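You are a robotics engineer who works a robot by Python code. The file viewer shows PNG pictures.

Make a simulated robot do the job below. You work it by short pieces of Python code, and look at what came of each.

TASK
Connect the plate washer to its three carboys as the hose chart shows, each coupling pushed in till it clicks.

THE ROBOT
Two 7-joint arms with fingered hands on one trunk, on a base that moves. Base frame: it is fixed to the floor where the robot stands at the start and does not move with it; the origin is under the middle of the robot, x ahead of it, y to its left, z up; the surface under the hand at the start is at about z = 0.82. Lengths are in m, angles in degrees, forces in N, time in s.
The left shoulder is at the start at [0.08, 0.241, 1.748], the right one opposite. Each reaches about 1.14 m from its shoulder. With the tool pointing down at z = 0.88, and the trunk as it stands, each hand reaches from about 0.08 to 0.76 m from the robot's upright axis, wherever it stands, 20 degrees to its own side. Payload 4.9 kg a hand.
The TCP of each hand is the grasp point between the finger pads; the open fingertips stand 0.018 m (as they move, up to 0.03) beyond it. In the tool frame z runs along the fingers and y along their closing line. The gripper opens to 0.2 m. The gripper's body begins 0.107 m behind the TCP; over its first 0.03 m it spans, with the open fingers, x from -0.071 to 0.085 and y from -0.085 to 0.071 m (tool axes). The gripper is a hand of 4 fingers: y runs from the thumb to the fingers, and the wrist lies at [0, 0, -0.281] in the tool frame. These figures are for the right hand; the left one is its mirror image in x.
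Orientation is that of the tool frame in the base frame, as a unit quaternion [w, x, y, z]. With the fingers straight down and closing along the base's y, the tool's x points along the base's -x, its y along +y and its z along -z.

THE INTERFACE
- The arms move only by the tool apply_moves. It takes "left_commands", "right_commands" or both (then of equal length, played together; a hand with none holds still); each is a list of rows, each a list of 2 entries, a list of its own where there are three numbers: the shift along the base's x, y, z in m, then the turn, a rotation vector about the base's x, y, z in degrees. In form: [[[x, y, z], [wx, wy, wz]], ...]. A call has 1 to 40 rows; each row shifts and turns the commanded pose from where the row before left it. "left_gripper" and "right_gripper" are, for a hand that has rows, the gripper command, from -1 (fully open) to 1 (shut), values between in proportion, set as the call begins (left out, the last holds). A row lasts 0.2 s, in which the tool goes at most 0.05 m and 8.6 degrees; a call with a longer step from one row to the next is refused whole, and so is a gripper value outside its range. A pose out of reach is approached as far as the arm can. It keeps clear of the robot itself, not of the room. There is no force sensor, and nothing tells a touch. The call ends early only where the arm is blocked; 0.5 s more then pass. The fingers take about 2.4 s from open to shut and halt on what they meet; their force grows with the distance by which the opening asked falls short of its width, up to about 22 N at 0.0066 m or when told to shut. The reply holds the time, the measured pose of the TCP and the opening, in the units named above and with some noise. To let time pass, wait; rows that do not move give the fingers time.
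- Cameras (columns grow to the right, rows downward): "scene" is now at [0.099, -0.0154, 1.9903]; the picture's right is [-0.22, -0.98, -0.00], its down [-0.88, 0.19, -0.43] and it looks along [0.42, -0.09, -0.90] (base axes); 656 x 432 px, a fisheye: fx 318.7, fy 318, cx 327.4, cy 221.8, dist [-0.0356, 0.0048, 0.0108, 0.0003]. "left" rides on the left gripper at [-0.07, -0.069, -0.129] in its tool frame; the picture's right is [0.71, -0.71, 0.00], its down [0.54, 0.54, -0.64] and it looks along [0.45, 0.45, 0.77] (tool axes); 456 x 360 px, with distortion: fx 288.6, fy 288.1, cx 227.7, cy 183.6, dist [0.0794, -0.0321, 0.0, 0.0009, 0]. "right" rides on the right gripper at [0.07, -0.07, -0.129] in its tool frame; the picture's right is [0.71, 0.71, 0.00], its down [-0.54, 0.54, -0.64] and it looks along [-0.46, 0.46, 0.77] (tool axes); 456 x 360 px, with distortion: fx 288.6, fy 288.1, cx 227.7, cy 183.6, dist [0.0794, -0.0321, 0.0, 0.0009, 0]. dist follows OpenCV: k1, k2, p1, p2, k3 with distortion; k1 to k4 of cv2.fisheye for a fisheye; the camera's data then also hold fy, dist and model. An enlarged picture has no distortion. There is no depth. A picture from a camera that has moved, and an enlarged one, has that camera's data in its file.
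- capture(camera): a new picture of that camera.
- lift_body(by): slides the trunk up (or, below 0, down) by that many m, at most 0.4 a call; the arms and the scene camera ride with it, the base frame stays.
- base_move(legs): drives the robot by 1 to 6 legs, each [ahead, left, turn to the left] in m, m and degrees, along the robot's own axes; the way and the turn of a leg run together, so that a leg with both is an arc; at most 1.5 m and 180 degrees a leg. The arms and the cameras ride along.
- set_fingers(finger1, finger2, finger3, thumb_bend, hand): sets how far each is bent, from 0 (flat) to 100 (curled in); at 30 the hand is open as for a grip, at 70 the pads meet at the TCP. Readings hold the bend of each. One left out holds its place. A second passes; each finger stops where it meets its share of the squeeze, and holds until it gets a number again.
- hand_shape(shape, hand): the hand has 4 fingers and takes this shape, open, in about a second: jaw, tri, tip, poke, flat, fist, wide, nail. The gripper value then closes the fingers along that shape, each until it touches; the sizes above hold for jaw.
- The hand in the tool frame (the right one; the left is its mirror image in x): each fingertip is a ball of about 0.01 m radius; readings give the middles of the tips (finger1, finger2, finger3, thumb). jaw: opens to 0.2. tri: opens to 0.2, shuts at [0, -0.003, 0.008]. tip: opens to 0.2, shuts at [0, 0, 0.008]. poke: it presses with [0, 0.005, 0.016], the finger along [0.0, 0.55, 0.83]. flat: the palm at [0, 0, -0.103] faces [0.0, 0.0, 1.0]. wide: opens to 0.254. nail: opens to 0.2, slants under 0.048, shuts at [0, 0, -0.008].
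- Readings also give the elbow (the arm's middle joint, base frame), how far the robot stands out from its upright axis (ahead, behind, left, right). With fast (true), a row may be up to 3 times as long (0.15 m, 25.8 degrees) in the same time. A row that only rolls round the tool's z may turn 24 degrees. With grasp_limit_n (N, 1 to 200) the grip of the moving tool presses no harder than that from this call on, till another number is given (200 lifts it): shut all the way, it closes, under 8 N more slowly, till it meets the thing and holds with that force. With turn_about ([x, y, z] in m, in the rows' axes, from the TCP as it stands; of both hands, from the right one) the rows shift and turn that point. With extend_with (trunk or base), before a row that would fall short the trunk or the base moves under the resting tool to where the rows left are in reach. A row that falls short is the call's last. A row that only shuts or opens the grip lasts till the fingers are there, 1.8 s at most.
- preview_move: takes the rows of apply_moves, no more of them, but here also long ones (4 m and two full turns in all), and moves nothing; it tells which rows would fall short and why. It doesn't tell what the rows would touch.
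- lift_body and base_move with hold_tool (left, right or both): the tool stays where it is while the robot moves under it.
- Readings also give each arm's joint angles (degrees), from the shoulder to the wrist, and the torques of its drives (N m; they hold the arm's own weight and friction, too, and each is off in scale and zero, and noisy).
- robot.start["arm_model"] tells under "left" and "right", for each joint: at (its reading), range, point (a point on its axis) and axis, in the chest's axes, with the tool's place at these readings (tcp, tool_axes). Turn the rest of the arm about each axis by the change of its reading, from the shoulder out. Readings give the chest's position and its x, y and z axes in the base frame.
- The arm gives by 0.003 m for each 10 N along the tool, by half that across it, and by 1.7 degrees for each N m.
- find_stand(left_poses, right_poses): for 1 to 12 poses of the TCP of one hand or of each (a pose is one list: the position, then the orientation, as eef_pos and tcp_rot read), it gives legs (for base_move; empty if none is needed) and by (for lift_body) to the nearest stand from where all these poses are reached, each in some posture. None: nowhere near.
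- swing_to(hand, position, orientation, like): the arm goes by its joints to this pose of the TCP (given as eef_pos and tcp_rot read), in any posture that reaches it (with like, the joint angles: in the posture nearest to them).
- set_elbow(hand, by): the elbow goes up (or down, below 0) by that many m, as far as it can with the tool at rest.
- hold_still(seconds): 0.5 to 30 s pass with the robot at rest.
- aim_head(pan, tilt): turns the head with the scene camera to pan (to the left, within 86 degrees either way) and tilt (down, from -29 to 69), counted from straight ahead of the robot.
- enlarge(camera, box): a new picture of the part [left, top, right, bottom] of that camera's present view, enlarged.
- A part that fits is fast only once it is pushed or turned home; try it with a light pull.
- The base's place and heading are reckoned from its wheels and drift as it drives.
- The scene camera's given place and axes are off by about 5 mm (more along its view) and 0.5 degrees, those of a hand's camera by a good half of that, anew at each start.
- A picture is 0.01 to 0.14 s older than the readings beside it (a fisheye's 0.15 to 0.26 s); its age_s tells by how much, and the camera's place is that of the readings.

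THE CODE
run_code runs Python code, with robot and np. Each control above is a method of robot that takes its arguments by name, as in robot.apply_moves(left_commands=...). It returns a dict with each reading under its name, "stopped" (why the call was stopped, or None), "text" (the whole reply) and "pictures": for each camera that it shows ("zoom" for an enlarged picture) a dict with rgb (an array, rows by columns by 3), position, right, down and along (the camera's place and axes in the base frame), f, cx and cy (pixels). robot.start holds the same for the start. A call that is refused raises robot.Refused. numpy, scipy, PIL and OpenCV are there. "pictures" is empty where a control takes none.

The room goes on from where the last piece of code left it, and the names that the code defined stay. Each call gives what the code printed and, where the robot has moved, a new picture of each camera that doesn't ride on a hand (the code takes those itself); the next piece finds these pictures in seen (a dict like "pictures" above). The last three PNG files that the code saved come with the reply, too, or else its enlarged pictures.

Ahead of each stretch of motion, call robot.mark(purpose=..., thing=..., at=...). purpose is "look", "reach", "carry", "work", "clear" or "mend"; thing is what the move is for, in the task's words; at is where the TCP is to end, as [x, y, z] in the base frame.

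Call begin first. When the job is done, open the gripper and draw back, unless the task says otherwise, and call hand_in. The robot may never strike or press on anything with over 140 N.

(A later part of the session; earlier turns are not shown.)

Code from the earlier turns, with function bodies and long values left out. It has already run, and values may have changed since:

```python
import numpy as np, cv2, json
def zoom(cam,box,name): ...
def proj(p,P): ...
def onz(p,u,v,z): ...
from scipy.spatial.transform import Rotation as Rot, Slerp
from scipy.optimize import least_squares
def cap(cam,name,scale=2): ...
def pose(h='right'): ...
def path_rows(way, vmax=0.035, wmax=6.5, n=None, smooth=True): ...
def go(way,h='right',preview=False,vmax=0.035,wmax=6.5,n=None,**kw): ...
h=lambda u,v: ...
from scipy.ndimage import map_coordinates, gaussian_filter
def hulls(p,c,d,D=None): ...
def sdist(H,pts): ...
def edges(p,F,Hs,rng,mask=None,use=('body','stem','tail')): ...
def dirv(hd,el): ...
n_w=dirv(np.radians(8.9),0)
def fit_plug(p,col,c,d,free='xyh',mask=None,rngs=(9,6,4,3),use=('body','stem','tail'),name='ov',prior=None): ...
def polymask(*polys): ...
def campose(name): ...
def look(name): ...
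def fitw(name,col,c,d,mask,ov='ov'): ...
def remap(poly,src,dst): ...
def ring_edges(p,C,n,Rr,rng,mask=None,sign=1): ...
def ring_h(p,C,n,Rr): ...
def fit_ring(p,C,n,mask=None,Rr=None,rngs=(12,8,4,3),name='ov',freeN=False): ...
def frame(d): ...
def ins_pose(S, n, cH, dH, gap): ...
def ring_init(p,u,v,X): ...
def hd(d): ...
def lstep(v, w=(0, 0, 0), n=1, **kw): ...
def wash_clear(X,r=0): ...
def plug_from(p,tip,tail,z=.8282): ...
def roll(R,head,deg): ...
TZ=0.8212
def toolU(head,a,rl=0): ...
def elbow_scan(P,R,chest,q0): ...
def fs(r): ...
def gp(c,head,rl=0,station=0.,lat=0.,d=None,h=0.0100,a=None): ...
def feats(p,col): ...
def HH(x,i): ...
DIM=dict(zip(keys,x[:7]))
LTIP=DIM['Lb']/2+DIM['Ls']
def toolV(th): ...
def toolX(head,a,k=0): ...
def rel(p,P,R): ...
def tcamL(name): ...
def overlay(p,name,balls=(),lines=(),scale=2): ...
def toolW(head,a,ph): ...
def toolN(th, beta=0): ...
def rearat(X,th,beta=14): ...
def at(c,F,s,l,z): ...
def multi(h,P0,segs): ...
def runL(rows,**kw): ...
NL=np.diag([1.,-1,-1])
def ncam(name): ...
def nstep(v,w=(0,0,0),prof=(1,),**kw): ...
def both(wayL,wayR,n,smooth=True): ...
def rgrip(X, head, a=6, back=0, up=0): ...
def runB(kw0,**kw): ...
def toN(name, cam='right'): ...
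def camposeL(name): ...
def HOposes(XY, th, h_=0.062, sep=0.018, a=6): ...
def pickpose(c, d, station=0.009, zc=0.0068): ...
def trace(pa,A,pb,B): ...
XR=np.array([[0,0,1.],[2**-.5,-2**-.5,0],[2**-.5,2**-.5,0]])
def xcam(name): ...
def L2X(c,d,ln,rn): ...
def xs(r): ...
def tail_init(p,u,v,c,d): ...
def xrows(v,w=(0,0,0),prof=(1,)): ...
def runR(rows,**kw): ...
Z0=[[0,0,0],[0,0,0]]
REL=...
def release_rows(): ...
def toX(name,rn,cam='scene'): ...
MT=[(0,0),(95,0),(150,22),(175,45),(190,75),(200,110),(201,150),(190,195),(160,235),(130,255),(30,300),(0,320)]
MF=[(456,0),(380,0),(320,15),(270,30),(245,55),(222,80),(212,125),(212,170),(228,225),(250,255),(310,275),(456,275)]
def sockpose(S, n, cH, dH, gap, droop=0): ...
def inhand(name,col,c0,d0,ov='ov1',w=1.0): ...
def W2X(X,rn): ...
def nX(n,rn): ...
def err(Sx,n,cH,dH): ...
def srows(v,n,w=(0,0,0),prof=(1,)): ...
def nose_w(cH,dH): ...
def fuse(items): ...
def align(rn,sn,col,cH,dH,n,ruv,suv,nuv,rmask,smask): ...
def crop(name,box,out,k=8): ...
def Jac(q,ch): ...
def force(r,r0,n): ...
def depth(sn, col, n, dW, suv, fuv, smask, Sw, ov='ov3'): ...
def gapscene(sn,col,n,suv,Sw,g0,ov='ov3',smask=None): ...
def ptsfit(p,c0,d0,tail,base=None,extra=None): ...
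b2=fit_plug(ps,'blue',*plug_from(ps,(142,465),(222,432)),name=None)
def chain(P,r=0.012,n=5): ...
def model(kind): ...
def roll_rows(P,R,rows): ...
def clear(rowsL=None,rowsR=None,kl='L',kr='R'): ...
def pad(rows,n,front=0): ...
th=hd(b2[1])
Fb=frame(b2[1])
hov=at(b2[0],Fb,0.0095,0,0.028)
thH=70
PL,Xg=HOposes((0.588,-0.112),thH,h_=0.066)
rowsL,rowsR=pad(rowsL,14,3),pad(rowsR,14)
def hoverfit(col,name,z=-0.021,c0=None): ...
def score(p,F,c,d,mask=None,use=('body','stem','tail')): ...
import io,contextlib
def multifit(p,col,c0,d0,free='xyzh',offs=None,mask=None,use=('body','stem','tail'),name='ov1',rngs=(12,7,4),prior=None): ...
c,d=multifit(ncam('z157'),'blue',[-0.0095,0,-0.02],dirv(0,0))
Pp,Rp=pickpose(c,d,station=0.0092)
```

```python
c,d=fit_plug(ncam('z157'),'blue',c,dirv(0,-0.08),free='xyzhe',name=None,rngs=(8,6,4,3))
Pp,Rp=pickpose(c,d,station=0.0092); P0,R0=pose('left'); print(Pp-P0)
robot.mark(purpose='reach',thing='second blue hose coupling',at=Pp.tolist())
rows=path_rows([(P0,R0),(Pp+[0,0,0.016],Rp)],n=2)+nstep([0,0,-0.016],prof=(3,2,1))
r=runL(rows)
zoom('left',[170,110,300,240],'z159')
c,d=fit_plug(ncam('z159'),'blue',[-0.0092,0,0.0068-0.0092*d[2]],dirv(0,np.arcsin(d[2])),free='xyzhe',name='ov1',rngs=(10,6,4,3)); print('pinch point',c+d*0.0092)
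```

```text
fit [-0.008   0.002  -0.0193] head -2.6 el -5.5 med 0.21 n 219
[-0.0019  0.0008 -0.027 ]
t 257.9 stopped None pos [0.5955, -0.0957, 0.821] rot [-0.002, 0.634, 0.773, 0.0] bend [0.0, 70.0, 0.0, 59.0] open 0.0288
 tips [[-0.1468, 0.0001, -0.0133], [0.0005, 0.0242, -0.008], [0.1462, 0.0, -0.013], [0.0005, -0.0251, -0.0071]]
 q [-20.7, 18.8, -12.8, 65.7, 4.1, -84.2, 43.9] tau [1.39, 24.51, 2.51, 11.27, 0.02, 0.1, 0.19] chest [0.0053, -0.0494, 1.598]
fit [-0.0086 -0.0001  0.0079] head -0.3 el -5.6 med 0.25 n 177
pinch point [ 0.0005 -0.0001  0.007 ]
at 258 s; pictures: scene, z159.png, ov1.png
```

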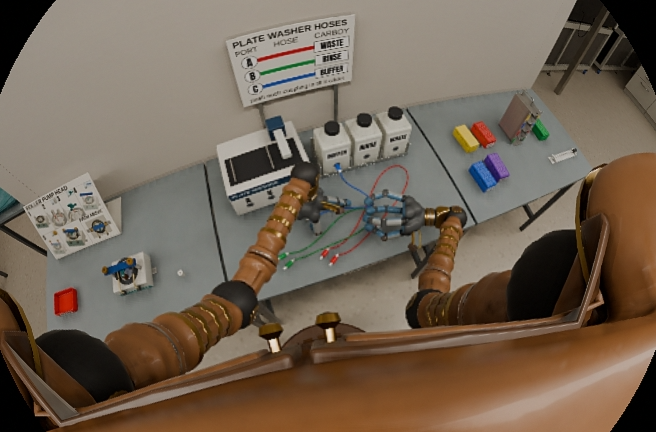

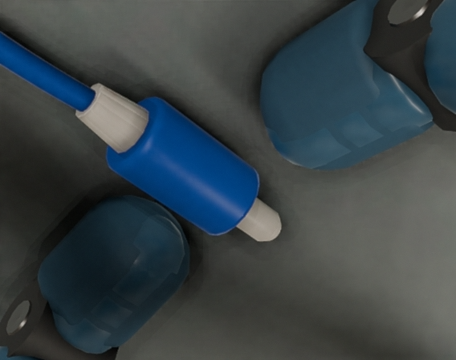

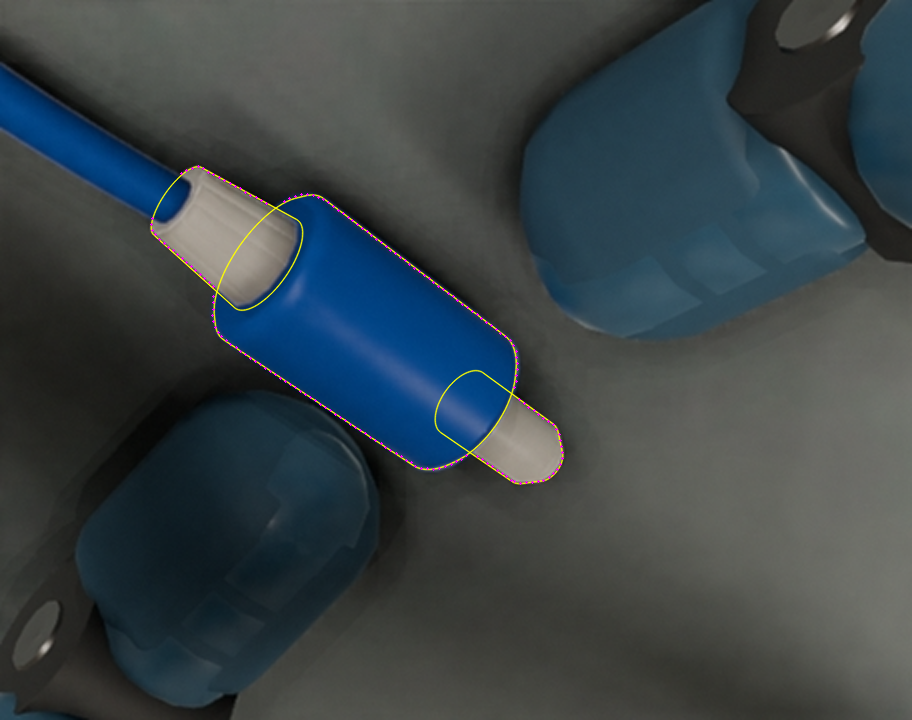

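```python
PL,Xg=HOposes((0.587,-0.115),thH,h_=0.066)
robot.mark(purpose='carry',thing='second blue hose coupling',at=PL.tolist())
def shutlift(col,PL,thH,tag,c,d,fwd=0.0):
    r=runL(nstep([fwd+1e-4,0,0])+[Z0]*5,left_gripper=1,grasp_limit_n=7)
    zoom('left',[170,110,300,240],tag+'a'); c,d=fit_plug(ncam(tag+'a'),col,c,d,free='xyzhe',name=None,rngs=(10,6,4,3))
    T=r['left_fingertips']; w=T[1][1]-T[3][1]; print('tip distance',w)
    if not(0.027<w<0.036): return c,d
    P0,R0=pose('left'); th0=hd(R0[:,0]); m=P0+(PL-P0)*[0.6,0.55,0.62]
    r=go([(P0+[0,0,0.014],R0),(m,toolN(th0+(thH-th0)*0.62)),(PL,toolN(thH))],'left',vmax=0.011,wmax=3.8)
    zoom('left',[170,110,300,240],tag+'b'); c,d=fit_plug(ncam(tag+'b'),col,c,d,free='xyzhe',name=None,rngs=(14,8,4,3))
    cap('left',tag+'l'); cap('right',tag+'r'); zoom('left',[170,110,300,240],tag+'b')
    return c,d
c,d=shutlift('blue',PL,thH,'b2',c,d,0.0005)
```

```text
t 259.6 stopped None pos [0.5946, -0.096, 0.8247] rot [-0.002, 0.634, 0.773, 0.0] bend [12.0, 73.0, 12.0, 62.0] open 0.0122
 tips [[-0.1355, 0.0, -0.0041], [-0.0006, 0.0154, -0.0096], [0.1348, -0.0002, -0.0038], [-0.0003, -0.0152, -0.008]]
 q [-20.7, 18.8, -12.7, 66.0, 4.1, -84.3, 43.8] tau [1.13, 23.19, 2.11, 9.57, 0.0, 0.11, 0.23] chest [0.005, -0.0488, 1.5978]
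fit [-0.0092  0.0009  0.0086] head 0.3 el -7.6 med 0.25 n 155
tip distance 0.030600000000000002
t 262.4 stopped None pos [0.5868, -0.1155, 0.8787] rot [0.002, 0.82, 0.573, 0.001] bend [22.0, 73.0, 23.0, 62.0] open 0.0122
 tips [[-0.1208, -0.0001, 0.005], [-0.0006, 0.0154, -0.0096], [0.1183, 0.0, 0.0041], [-0.0003, -0.0152, -0.008]]
 q [-18.6, 18.2, -17.7, 74.9, 5.4, -91.9, 15.6] tau [0.19, 25.47, 2.78, 10.91, 0.13, 0.12, 0.26] chest [0.0055, -0.0488, 1.5977]
fit [-0.008   0.0008  0.0082] head -1.8 el -10.6 med 0.16 n 111
at 262 s; pictures: scene, b2l.png, b2r.png, b2b.png
```

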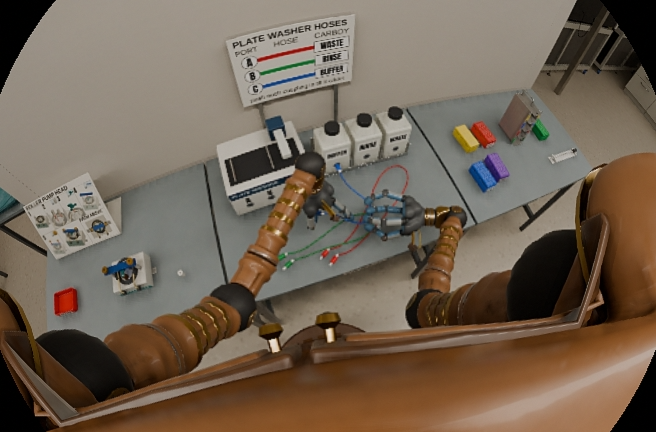

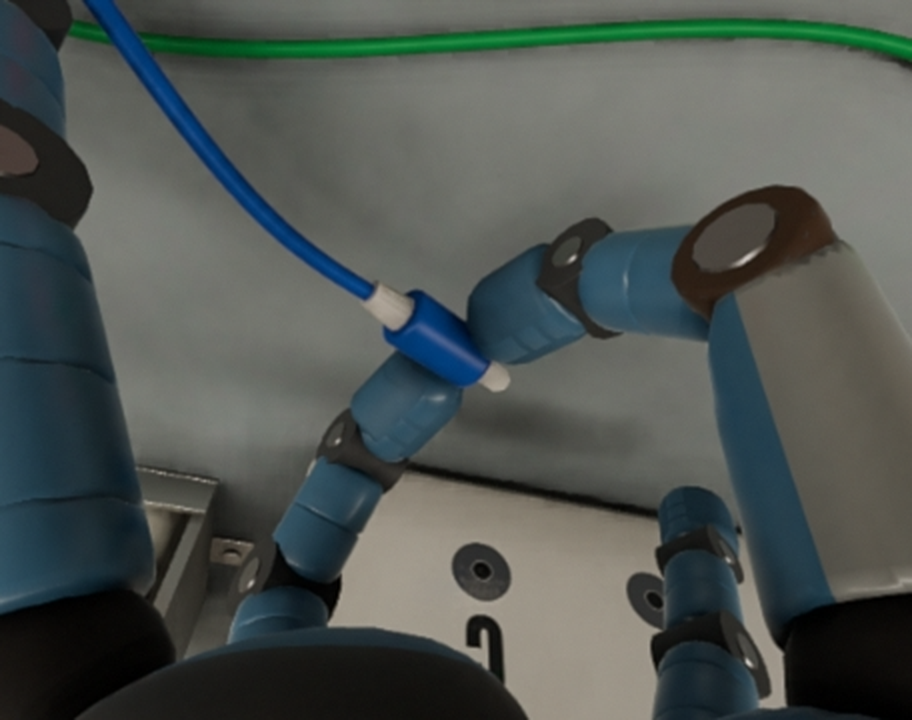

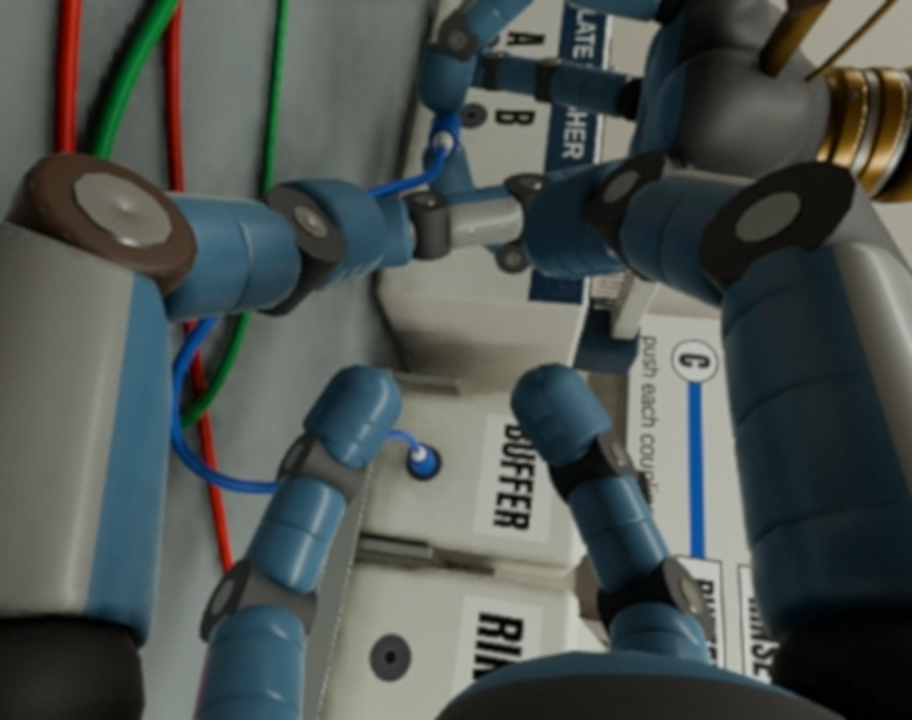

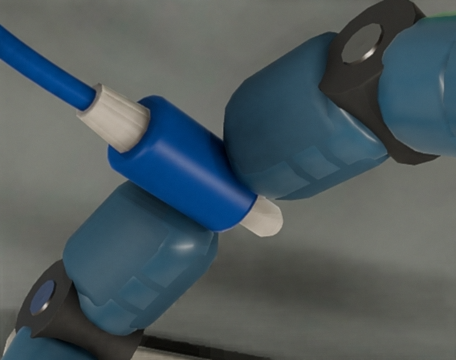

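```python
c,d=multifit(ncam('b2b'),'blue',c,dirv(0,-0.13),free='xyzhe',offs=[(0,0,0),(-.001,0,0),(-.001,.001,.001),(0,0,.001)],rngs=(8,5,3))
zoom('scene',[305,170,375,240],'z160')
poseL_cam=camposeL('b2l')
pl,pr=ncam('b2l'),toN('b2r')
A=[h(*x) for x in[(368,294),(320,258),(260,207),(200,140),(140,62),(100,5)]]
B=[h(*x) for x in[(443,143),(442,165),(430,177),(400,186),(372,192),(300,240),(210,320),(183,365),(176,410),(185,450),(220,482),(275,488)]]
for X,e in trace(pl,A,pr,B): print(np.round(X,3),e)
```

```text
fit [-0.0091  0.0008  0.0084] head -0.1 el -7.7 med 0.25 n 135
[-0.031 -0.001  0.009] 0.0001
[-0.046 -0.     0.011] 0.0001
[-0.062  0.003  0.014] 0.0
[-0.079 -0.002 -0.001] 0.0
[-0.094  0.003 -0.   ] 0.0
[-0.104  0.006 -0.003] 0.0
at 262 s; pictures: ov1.png, z160.png
```

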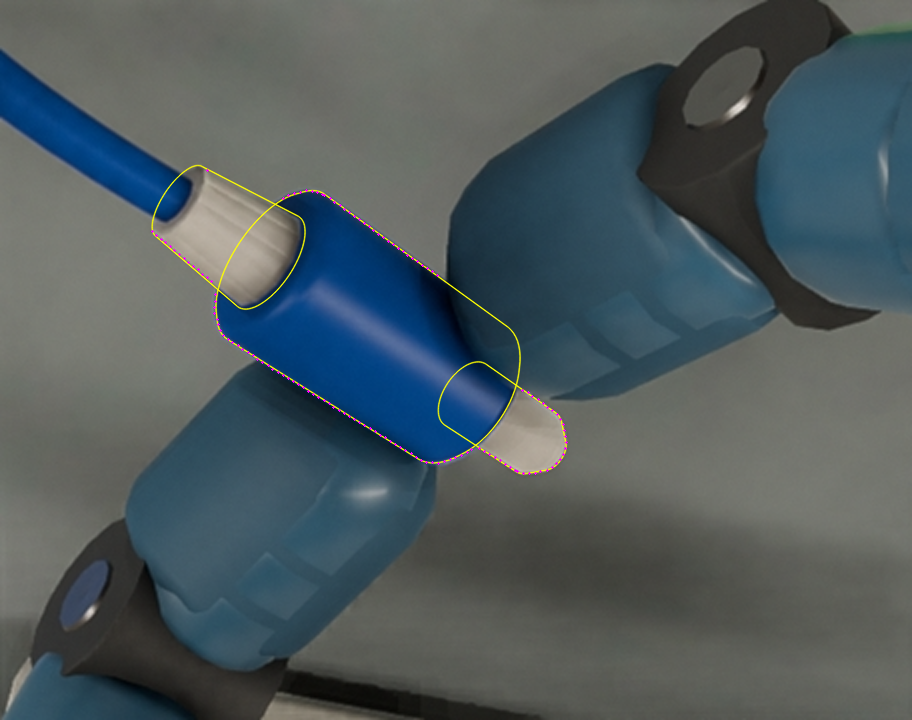

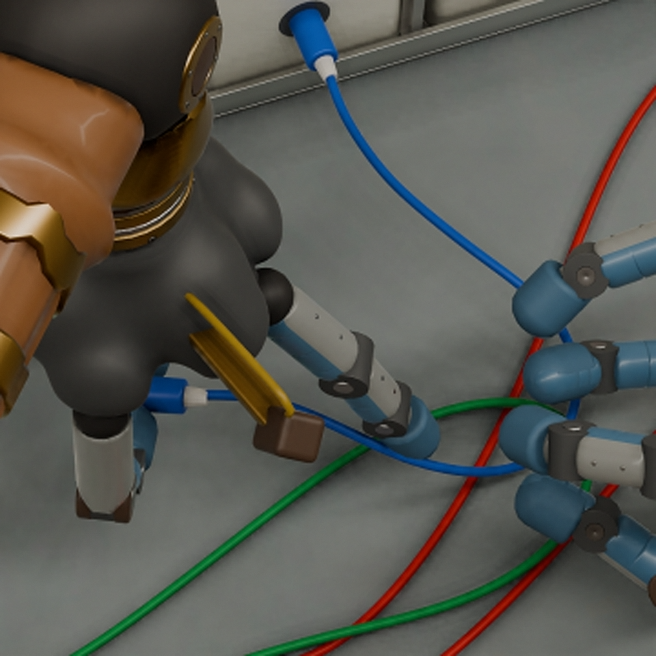

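```python
ps=toN('z160','scene')
Sx=[(210,396),(260,398),(300,407),(340,428),(380,450),(420,463),(470,471),(515,467),(555,445),(575,410),(567,338),(520,287),(450,232),(380,170)]
print('left+scene'); 
for X,e in trace(pl,A,ps,Sx[:7]): print(np.round(X,3),e)
print('right+scene')
for X,e in trace(pr,[h(*x) for x in[(400,186),(372,192),(210,320),(183,365),(176,410),(185,450),(220,482),(275,488)]],ps,Sx): print(np.round(X,3),e)
for z in(-0.01,-0.03,-0.05): print(z,[np.round(onz(ps,*uv,z)[:2],3).tolist() for uv in Sx[4:11]])
```

```text
left+scene
[-0.035  0.004  0.02 ] 0.001
[-0.041 -0.015 -0.015] 0.0001
[-0.058 -0.027 -0.038] 0.0001
[-0.08  -0.02  -0.033] 0.0002
[-0.098 -0.008 -0.023] 0.0001
[-0.107 -0.    -0.016] 0.0
right+scene
[-0.103  0.008  0.006] 0.0
[-0.043 -0.021 -0.026] 0.0002
[-0.174 -0.011 -0.041] 0.0003
[-0.183 -0.023 -0.049] 0.0002
[-0.193 -0.034 -0.05 ] 0.0006
[-0.198 -0.048 -0.048] 0.0
[-0.193 -0.07  -0.044] 0.0001
[-0.167 -0.105 -0.042] 0.0001
-0.01 [[-0.111, 0.004], [-0.13, 0.008], [-0.152, 0.009], [-0.171, 0.004], [-0.188, -0.009], [-0.195, -0.027], [-0.189, -0.063]]
-0.03 [[-0.111, -0.005], [-0.13, -0.001], [-0.152, -0.001], [-0.172, -0.005], [-0.189, -0.019], [-0.197, -0.038], [-0.19, -0.074]]
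-0.05 [[-0.111, -0.015], [-0.13, -0.011], [-0.153, -0.01], [-0.173, -0.015], [-0.191, -0.029], [-0.198, -0.048], [-0.191, -0.085]]
at 262 s; pictures: none, as the robot has not moved
```

```python
def plugW(c,d,name):
    P,R=camposeL(name); W=R@NL; return P+W@c,W@d
def approach(cW,dW,mis=8.5,ups=(0.014,0.005,0.0),lat=(0,0,0),short=0.016):
    th_=hd(dW); a=mis-np.degrees(np.arcsin(dW[2])); F=frame(dirv(np.radians(th_),0)); G=cW-dW*0.0085
    way=[rgrip(G+F@[-s,l,u],th_,a=a) for s,u,l in zip((0.125,0.06,short),ups,lat)]
    print('heading %.1f pitch %.1f'%(th_,a)); return way,rgrip(G,th_,a=a)
cW,dW=plugW(c,d,'b2b')
way,fin=approach(cW,dW)
rows=path_rows([pose('right')]+way,vmax=0.016,wmax=4); o=clear(None,rows,'Lg'); print(o[:,0].round(3))
clear(None,path_rows([pose('right')]+way+[fin],vmax=0.016,wmax=4),'Lg')
print(robot.preview_move(right_commands=rows)['text'][:100])
robot.mark(purpose='reach',thing='second blue hose coupling',at=fin[0].tolist())
r=runR(rows)
def rightfit(col,tag,c,d):
    zoom('left',[170,110,300,240],tag+'c'); zoom('right',[200,115,270,175],tag+'d'); cap('right',tag+'e')
    cx,dx=L2X(c,d,tag+'c',tag+'d'); print('via poses',cx,hd(dx),np.degrees(np.arcsin(dx[2])))
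    offs=[(0,b,z) for b in(0,-.002,.002,-.004,.004) for z in(0,-.002,.002)]
    return multifit(xcam(tag+'d'),col,cx,dx,free='xyzhe',offs=offs,use=('body','tail'),rngs=(12,7,4),prior=lambda c_,d_:np.r_[(c_-cx)*100,(d_-dx)*57*0.5])
cx2,dx2=rightfit('blue','b2',c,d)
```

```text
heading 69.7 pitch 16.1
min clearance hands 0.003  L-washer 0.040  R-washer 0.094  L-bench 0.040  R-bench 0.020 at rows [ 6  0 12  0 12]
[0.045 0.04  0.032 0.022 0.011 0.004 0.003 0.006 0.011 0.017 0.021 0.016
 0.012]
min clearance hands 0.003  L-washer 0.040  R-washer 0.085  L-bench 0.040  R-bench 0.020 at rows [ 6  0 13  0 12]
every row is in reach
right fingertips at the last pose, as now bent (base frame): [[0.552, -0.129, 
t 265.2 [58.0, 58.0, 58.0, 58.0] tips [[0.0004, 0.0273, 0.0269], [0.0004, -0.027, 0.0277], [-0.0003, -0.0272, -0.0276], [0.0001, 0.0278, -0.0272]] open 0.0601 TCP [0.5726, -0.1537, 0.8896] tau [0.09, 8.62, -0.65, 11.69, 1.93, 0.61, 0.16] 
via poses [0.0246 0.002  0.0083] 0.022443886844257556 8.470984324589095
fit [ 0.0196 -0.0006  0.0062] head -0.4 el 8.2 med 0.25 n 179
at 266 s; pictures: scene, b2d.png, b2e.png, ov1.png
```

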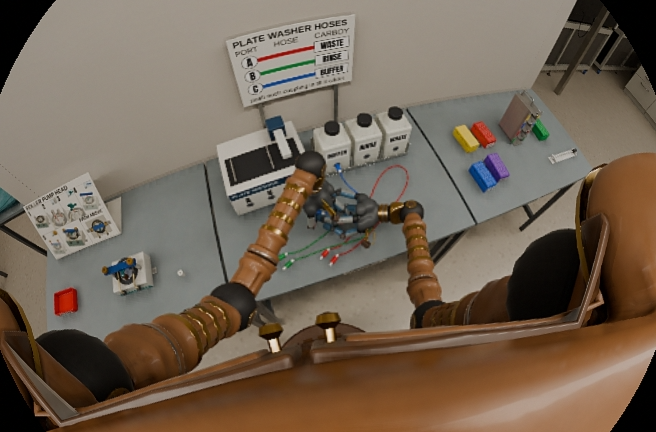

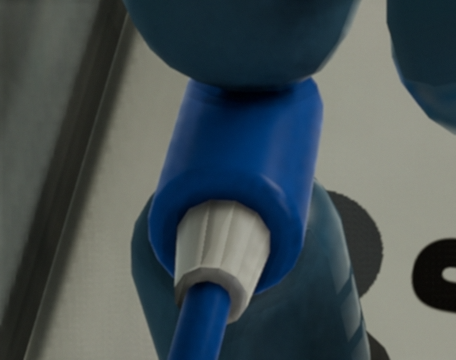

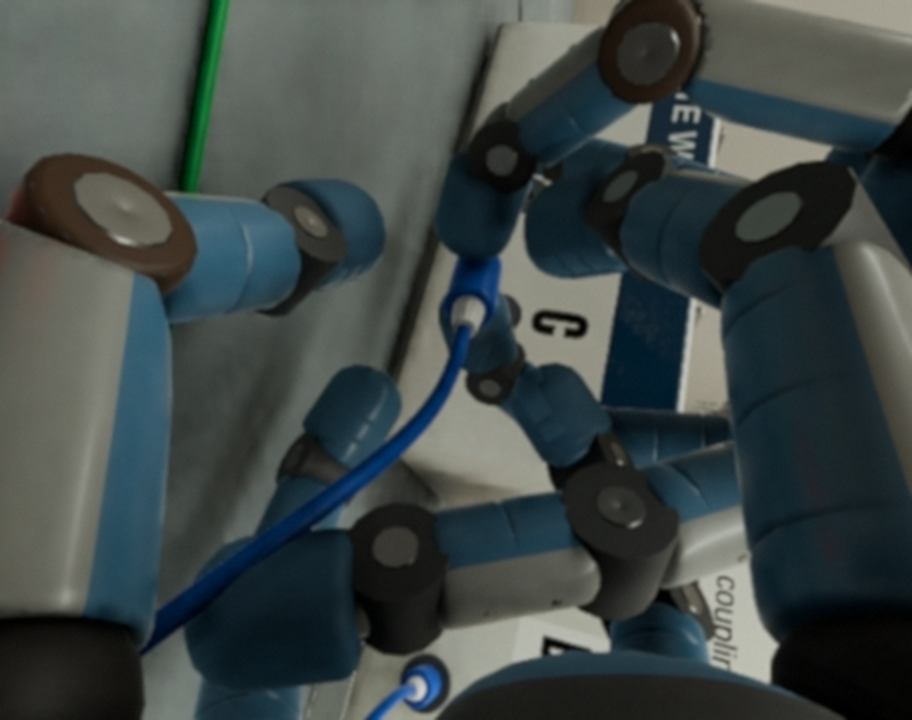

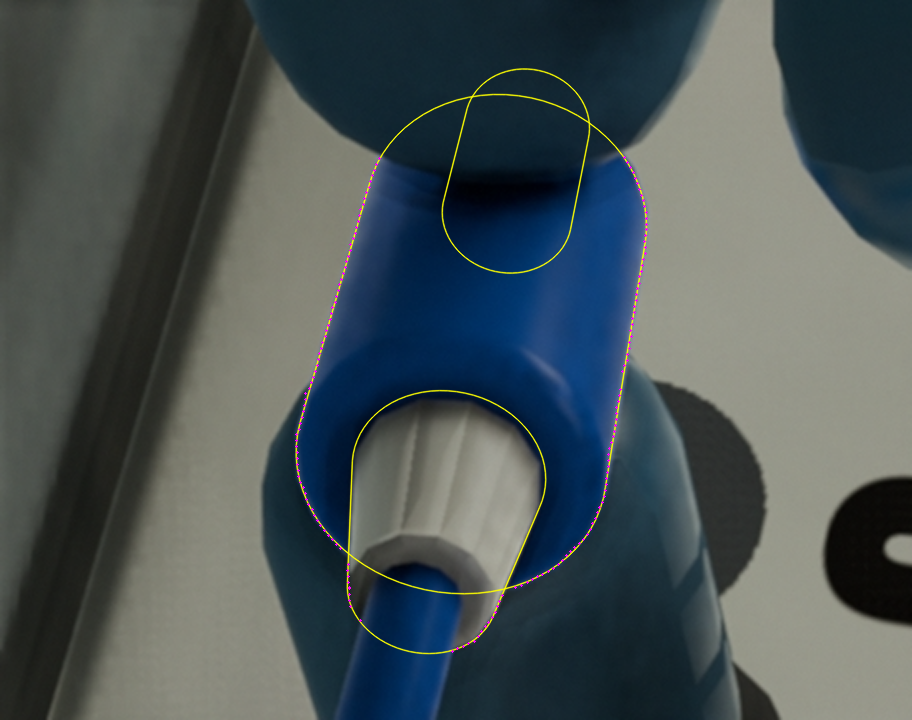

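```python
def take(col,tag,cx2,dx2):
    dv=cx2-dx2*0.0085; print('step',dv)
    r=runR(xrows(dv,prof=(2,3,2,1)))
    zoom('right',[200,125,270,185],tag+'f')
    c1,d1=fit_plug(xcam(tag+'f'),col,cx2-dv,dx2,free='xyzhe',name=None,use=('body','tail'),rngs=(14,8,6,4,3))
    g=c1-d1*0.0085; print('grip point',g)
    if np.abs(g).max()<0.0016:
        r=runR([Z0],right_gripper=1,grasp_limit_n=10); print('left tips',r['left_fingertips'])
        zoom('right',[195,120,265,182],tag+'g'); cap('left',tag+'h')
    return c1,d1
cx1,dx1=take('blue','b2',cx2,dx2)
```

```text
step [ 0.0112 -0.0006  0.005 ]
t 269.6 [58.0, 58.0, 58.0, 58.0] tips [[0.0004, 0.0273, 0.0269], [0.0004, -0.027, 0.0277], [-0.0003, -0.0272, -0.0276], [0.0001, 0.0278, -0.0272]] open 0.0601 TCP [0.577, -0.1422, 0.8914] tau [0.54, 9.24, -0.53, 11.65, 1.83, 0.76, 0.12] 
fit [ 0.0083 -0.0004  0.001 ] head -0.5 el 8.2 med 0.25 n 184
grip point [-0.0001 -0.0004 -0.0002]
t 272.0 [68.0, 68.0, 67.0, 68.0] tips [[0.0005, 0.0108, 0.0111], [-0.0003, -0.0108, 0.0108], [0.0009, -0.0107, -0.0104], [0.0001, 0.0107, -0.0107]] open 0.0103 TCP [0.5772, -0.1425, 0.8913] tau [-0.39, 9.93, -1.67, 11.7, 1.93, 0.76, 0.17] 
left tips [[-0.1208, -0.0001, 0.005], [-0.0006, 0.0154, -0.0096], [0.1183, 0.0, 0.0041], [-0.0003, -0.0152, -0.008]]
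at 272 s; pictures: scene, b2f.png, b2g.png, b2h.png
```

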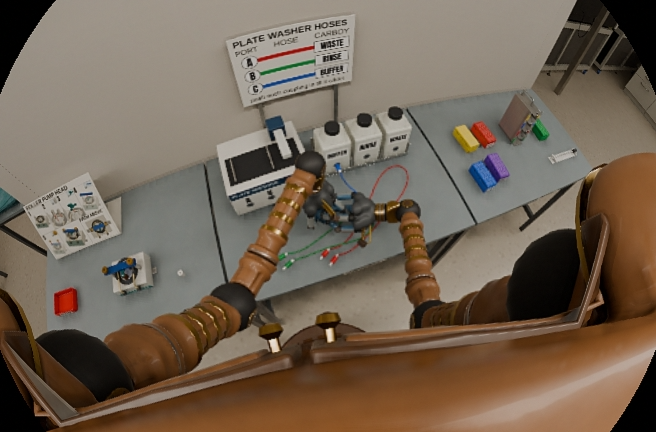

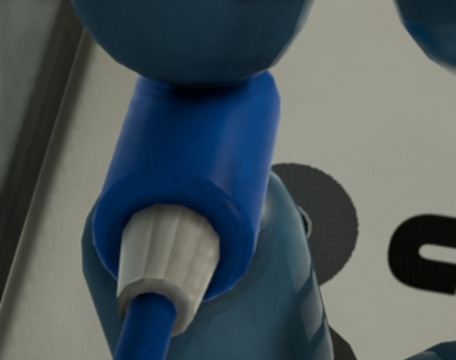

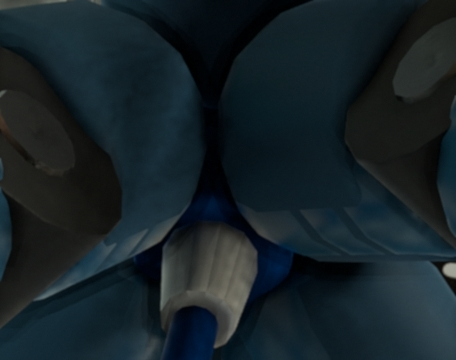

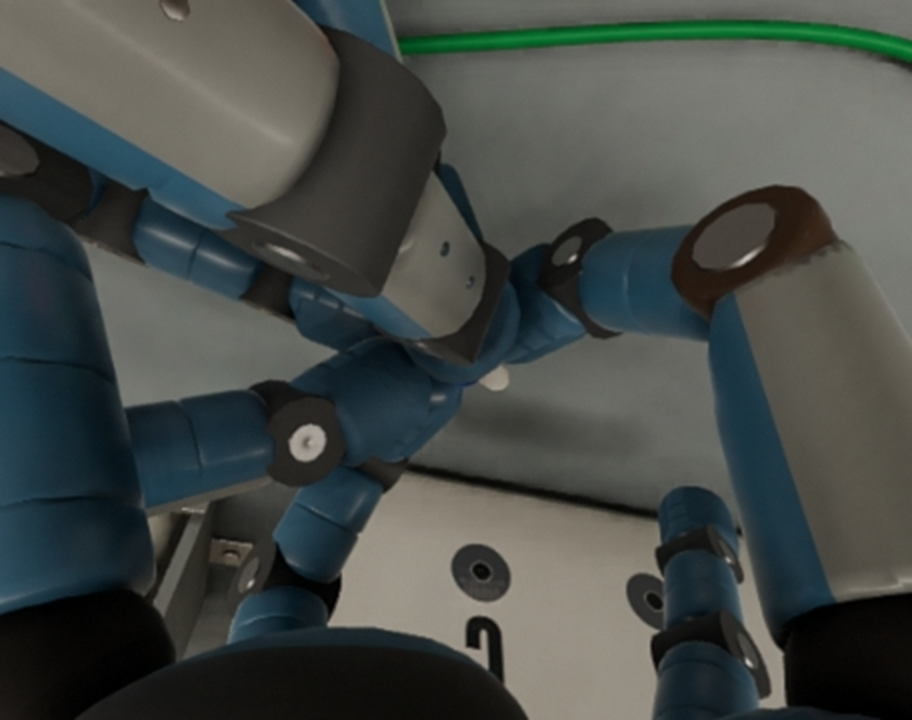

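```python
def release_to(P,R,n=10,mid=None):
    rows=[]
    for a_,b_ in REL[:6]: rows+=nstep([a_,0,b_])
    P1,R1=roll_rows(*pose('left'),rows)[-1]
    way=[(P1,R1)]+(mid or [])+[(P,R)]
    rr=path_rows(way,n=n+2)
    # start at speed: fold the eased first rows into one
    rr=[[np.sum([rr[0][0],rr[1][0]],0).tolist(),np.sum([rr[0][1],rr[1][1]],0).tolist()]]+rr[2:]
    return rows+rr
SC=np.array([0.6965,-0.055,0.8745])
cH,dH=np.array([0.0087,0.0003,0.001]),dirv(0,np.radians(9.5))
pre=sockpose(SC,n_w,cH,dH,0.03)
rowsL=release_to(np.array([0.45,0.21,0.95]),toolN(115),n=11,mid=[(np.array([0.595,-0.045,0.975]),toolN(76)),(np.array([0.53,0.08,0.975]),toolN(97))])
rowsR=path_rows([pose('right'),(np.array([0.598,-0.105,0.90]),toolX(42,13,3)),(pre[0]+[0,0,0.008],pre[1])],vmax=0.02,wmax=4.8)
n=max(len(rowsL),len(rowsR)+11); rowsL,rowsR=pad(rowsL,n),pad(rowsR,n,11)
o=clear(rowsL,rowsR,'L','Rg'); print(n,o[:,0].round(3))
print(robot.preview_move(left_commands=rowsL,right_commands=rowsR)['text'][:300])
```

```text
min clearance hands -0.012  L-washer 0.014  R-washer 0.051  L-bench 0.053  R-bench 0.018 at rows [ 0  6 26  0 26]
26 [-0.012 -0.012 -0.009 -0.006 -0.004 -0.001  0.012  0.02   0.027  0.03
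  0.038  0.053  0.069  0.085  0.101  0.119  0.138  0.15   0.154  0.146
  0.138  0.127  0.109  0.092  0.077  0.066  0.061]
every row is in reach
left fingertips at the last pose, as now bent (base frame): [[0.501, 0.102, 0.944], [0.464, 0.218, 0.958], [0.399, 0.32, 0.944], [0.436, 0.205, 0.957]]
right fingertips at the last pose, as now bent (base frame): [[0.634, -0.054, 0.893], [0.636, -0.075, 0.894], [0.634, -0.075,
at 272 s; pictures: scene
```

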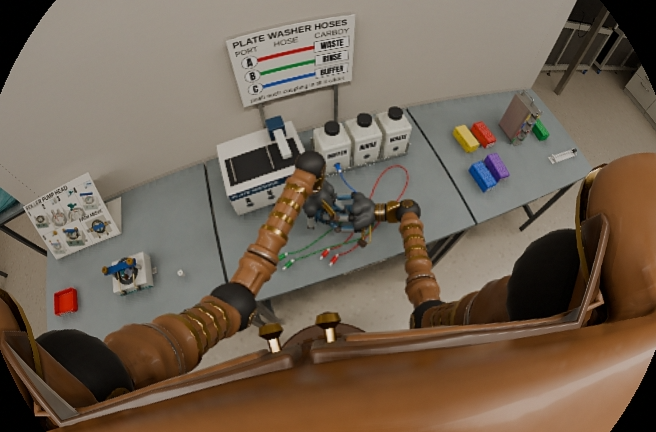

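```python
robot.mark(purpose='carry',thing='second blue hose coupling to port C',at=pre[0].tolist())
r=runB(dict(left_commands=rowsL,right_commands=rowsR),left_gripper=0.71); xs(r)
def scenezoom(X,name,w=20):
    p=robot.capture(camera='scene')['pictures']['scene']; u,v=proj(p,X); return zoom('scene',[u-w/2,v-w/2,u+w/2,v+w/2],name)
def premeasure(col,tag,S,n,cH,dH):
    zoom('right',[195,120,265,182],tag+'i'); p=xcam(tag+'i')
    offs=[(0,b,z) for b in(0,-.001,.001) for z in(0,-.0012,.0012)]
    best=None; F=feats(p,col); mk=polymask(MT,MF)
    for e in(-4,0,4):
        d0=dirv(np.radians(hd(dH)),np.arcsin(dH[2])+np.radians(e))
        with contextlib.redirect_stdout(io.StringIO()):
            c,d=multifit(p,col,cH,d0,free='xyzhe',offs=offs[:3],mask=mk,use=('body','tail'),rngs=(8,5,3),name=None,prior=lambda c,d:np.r_[(c-cH)*1000,(d-dH)*57*0.2])
        s=score(p,F,c,d,mk,('body','tail'))
        if best is None or s>best[0]: best=(s,c,d)
    c,d=fit_plug(p,col,best[1],best[2],free='xyzhe',name='ov1',use=('body','tail'),mask=mk,rngs=(4,3),prior=lambda c,d:np.r_[(c-cH)*1000,(d-dH)*57*0.2])
    cap('right',tag+'j'); q=xcam(tag+'j'); S0=W2X(S,tag+'j'); u,v=proj(q,S0)
    zoom('right',[u-40,v-32,u+40,v+32],tag+'k'); q=xcam(tag+'k'); nx=nX(n,tag+'k')
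    I=gaussian_filter(np.asarray(q['rgb']).astype(float).max(2),4); I[:60]=255; I[250:]=255; I[:,100:360]-=0; I[:,:120]=255; I[:,340:]=255
    vv,uu=np.unravel_index(np.argmin(I),I.shape)
    Sx=fit_ring(q,ring_init(q,uu,vv,S0),nx,name='ov2',rngs=(20,12,8,4,3),mask=lambda pts,k=None:pts[:,1]<vv+45)
    P,R=campose(tag+'k'); print('socket world',P+R@XR.T@(Sx+[0.008,0,0]))
    return c,d,err(Sx,nx,c,d),d@frame(nx)
cH,dH,v,dn=premeasure('blue','b2',SC,n_w,cH,dH); scenezoom(SC+[-0.05,-0.05,0],'z161',90)
```

```text
t 279.3 stopped None pos [0.4503, 0.212, 0.9497] rot [0.002, 0.54, 0.842, -0.002] bend [0.0, 70.0, 0.0, 59.0] open 0.0296
 tips [[-0.1446, 0.0005, -0.0116], [0.0001, 0.0247, -0.0075], [0.1453, -0.0006, -0.0125], [0.0005, -0.0249, -0.0075]]
 q [2.3, -10.4, 0.5, 117.3, 0.4, -106.7, 22.0] tau [0.4, 9.78, 1.49, 11.16, -0.03, 0.12, 0.16] chest [0.0034, -0.0461, 1.5969]
t 279.3 stopped None pos [0.624, -0.0659, 0.8852] rot [0.2, 0.681, 0.346, 0.614] bend [68.0, 68.0, 68.0, 67.0] open 0.0109
 tips [[0.0154, 0.0002, 0.0083], [0.0, 0.0153, 0.0077], [-0.0149, 0.0002, 0.0089], [0.0, -0.0152, 0.0081]]
 q [30.9, -15.2, -43.5, 73.1, 12.7, 19.6, 23.3] tau [-0.55, 2.66, -4.03, 13.07, -0.32, 1.8, 0.2] chest [0.0034, -0.0461, 1.5969]
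t 279.3 [68.0, 68.0, 68.0, 67.0] tips [[0.0003, 0.0107, 0.011], [-0.0003, -0.0108, 0.0108], [0.0009, -0.0107, -0.0104], [0.0001, 0.0107, -0.0107]] open 0.0109 TCP [0.624, -0.0659, 0.8852] tau [-0.55, 2.66, -4.03, 13.07, -0.32, 1.8, 0.2] 
fit [ 0.0085 -0.      0.0016] head -0.6 el 6.5 med 0.25 n 41
ring [0.0637 0.0002 0.0023] dhead 0.00 med 0.37 n 186 range 0.2237
socket world [ 0.6953 -0.0553  0.8744]
socket from nose: gap 0.0286 left 0.0006 up -0.0071 | plug vs axis: head -0.6 el -3.1
at 279 s; pictures: scene, b2k.png, ov2.png, z161.png
```

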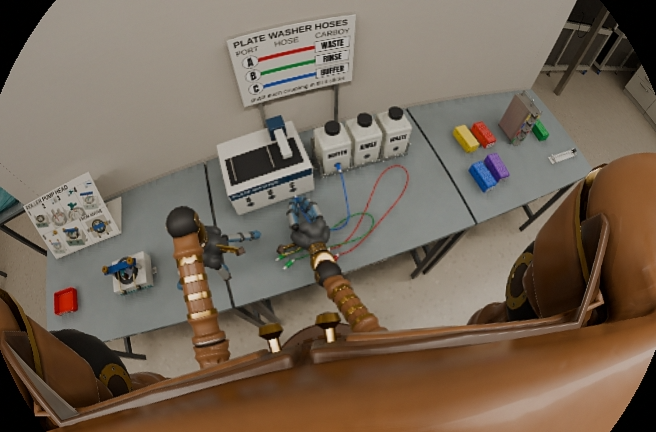

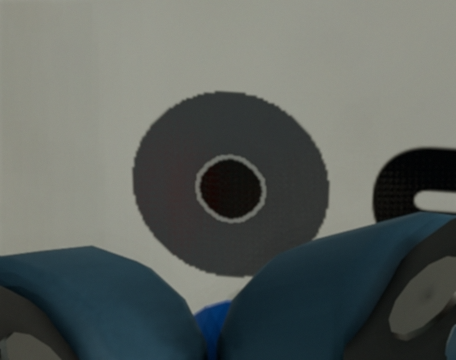

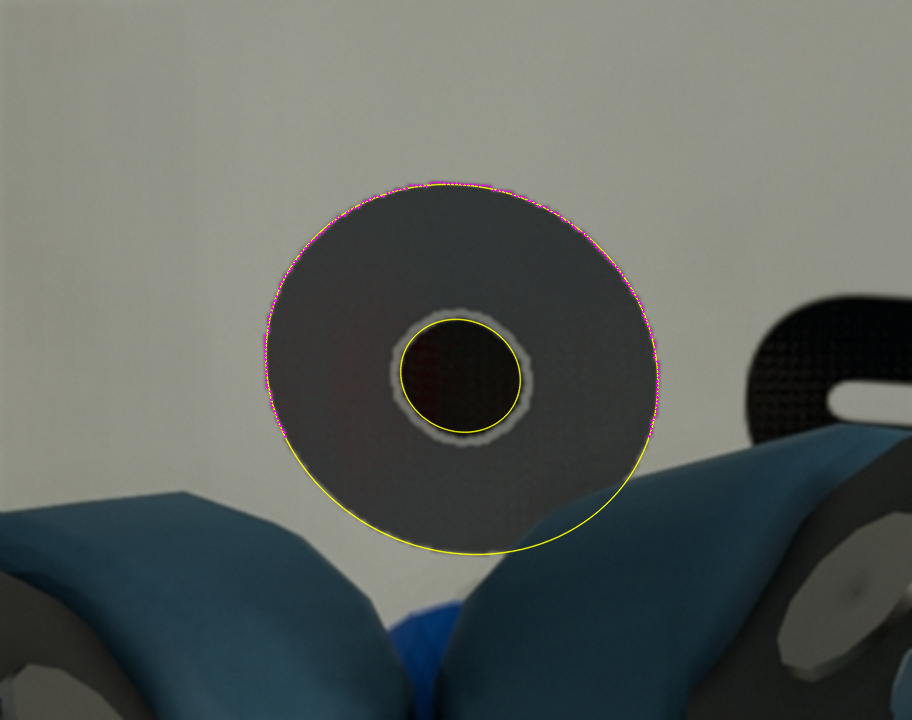

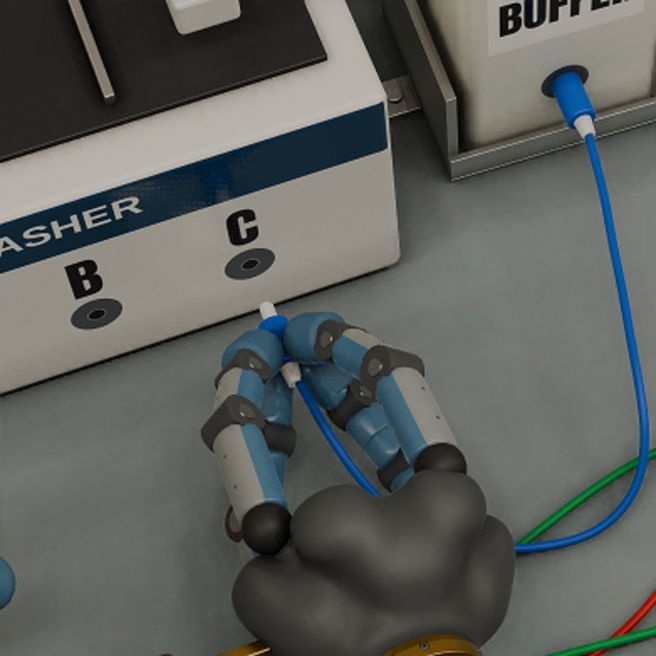

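```python
robot.mark(purpose='carry',thing='second blue hose coupling to port C',at=(pose()[0]+frame(n_w)@(v-[0.007,0,0])).tolist())
r=runR(srows(v-[0.007,0,0],n_w,[0,-0.5,0.6],prof=(1,2,3,2,1)),turn_about=nose_w(cH,dH).tolist())
zoom('right',[195,120,265,182],'b2m'); zoom('right',[195,90,275,153],'b2n'); scenezoom(SC,'b2o')
cH1,dH1=inhand('b2m','blue',cH,dH)
```

```text
t 280.8 [68.0, 68.0, 68.0, 67.0] tips [[0.0003, 0.0107, 0.011], [-0.0003, -0.0108, 0.0108], [0.0009, -0.0107, -0.0104], [0.0001, 0.0107, -0.0107]] open 0.0109 TCP [0.6457, -0.0626, 0.8758] tau [0.59, 3.04, -3.47, 12.67, -0.19, 1.87, 0.13] 
fit [ 0.0085 -0.0001  0.0014] head -0.9 el 6.0 med 0.16 n 31
at 281 s; pictures: scene, b2n.png, b2o.png, ov1.png
```

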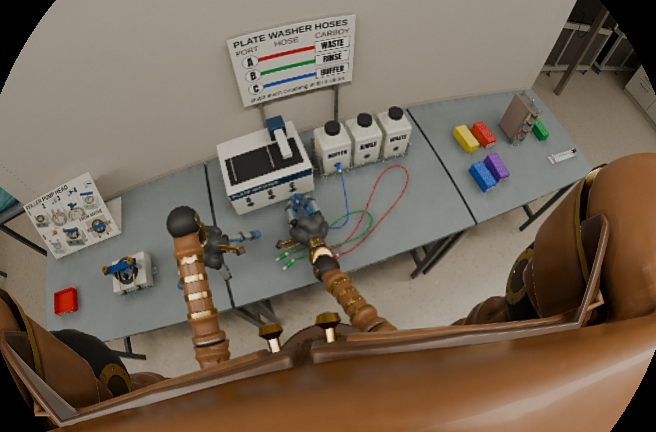

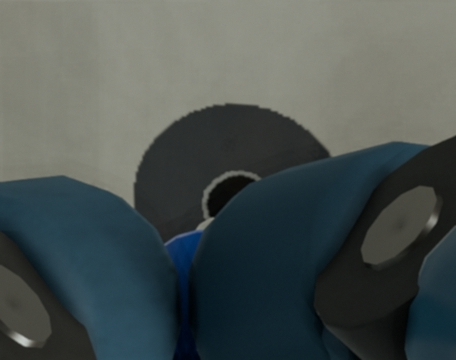

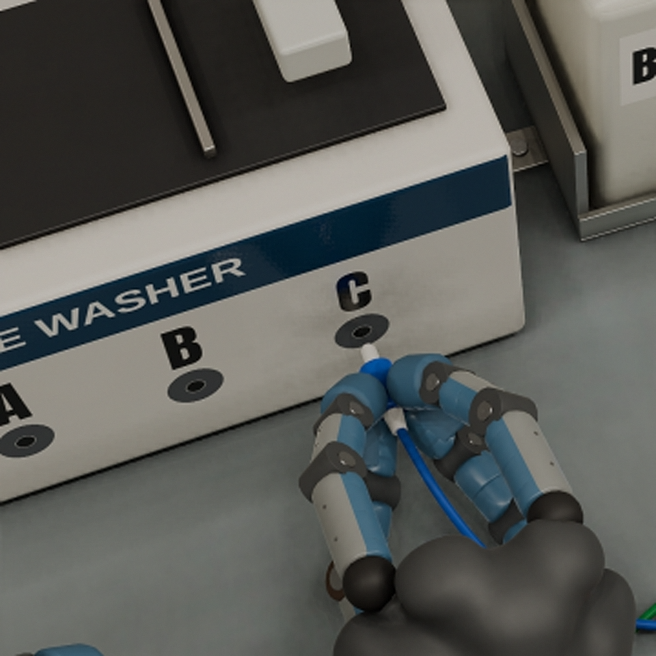

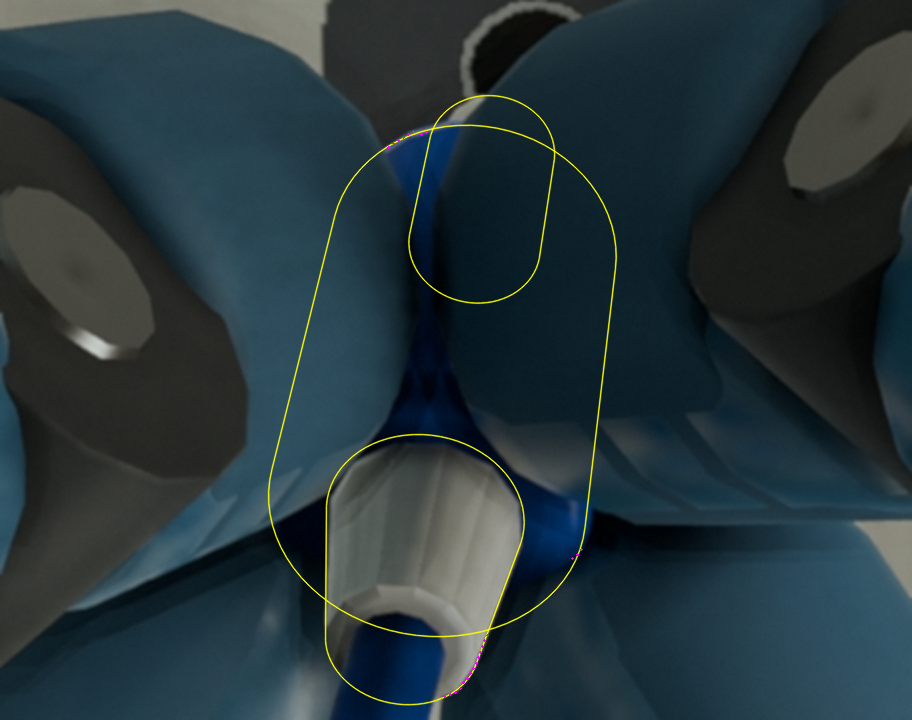

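```python
def ptsfit2(p,c0,d0,tail=None,body=None,stem=None,cone=None):
    LT=DIM['Lb']/2+DIM['Lt']
    def un(x): return x[:3],dirv(x[3]*50,x[4]*50)
    def f(x):
        c,d=un(x); H=hulls(p,c,d); o=[(c-c0)*1000*np.array([1,2,1]),(d-d0)*57*np.array([0,.5,.1])]
        if tail is not None: o.append((proj(p,c-d*LT)-tail)*0.7)
        for k,E in(('body',body),('stem',stem),('tail',cone)):
            if E is not None: o.append(sdist(H[k],np.array(E,float)))
        return np.concatenate(o)
    s=least_squares(f,np.r_[c0,np.arctan2(d0[1],d0[0])/50,np.arcsin(d0[2])/50],x_scale=1e-4); c,d=un(s.x)
    print('pts',c,'head %.1f el %.1f'%(hd(d),np.degrees(np.arcsin(d[2]))),'nose',c+d*LTIP,'res',np.round(s.fun[6:],1)); return c,d
cH,dH=ptsfit2(xcam('b2m'),cH,dH,body=[(194,75),(205,67),(220,62),(296,258)],stem=[(224,60),(231,53),(243,48)],cone=[(163,265),(163,320),(261,265),(240,325),(228,346)])
v=align('b2n','b2o','blue',cH,dH,n_w,(238,203),(361,330),(368,348),polymask([(160,245),(205,215),(260,175),(335,153),(456,130),(456,360),(160,360)]),polymask([(330,374),(388,374),(392,352),(450,345),(450,430),(330,430)]))
crop('ov2',(640,600,860,780),'ov2')
```

```text
pts [0.008  0.0003 0.0018] head -0.8 el 6.9 nose [ 0.0339 -0.0001  0.0049] res [-0.3  1.1  1.2  1.4 -0.1 -0.5 -0.9  0.7 -0.9 -1.9 -0.3  1. ]
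ring [ 0.0424 -0.001   0.0068] dhead 0.00 med 0.38 n 137 range 0.2054
right cam alone: socket from nose: gap 0.0087 left -0.0008 up 0.0005 | plug vs axis: head -0.4 el -2.6
fit [0.0106 0.0007 0.0039] head -0.8 el 6.9 med 0.27 n 19
ring [ 0.0455 -0.0003  0.0073] dhead 0.00 med 0.10 n 60 range 1.1436
scene alone [ 0.0082 -0.0005  0.0001] fused gap,left,up [ 0.008  -0.0004  0.0005]
at 281 s; pictures: ov1.png, ov3.png, ov2.png
```

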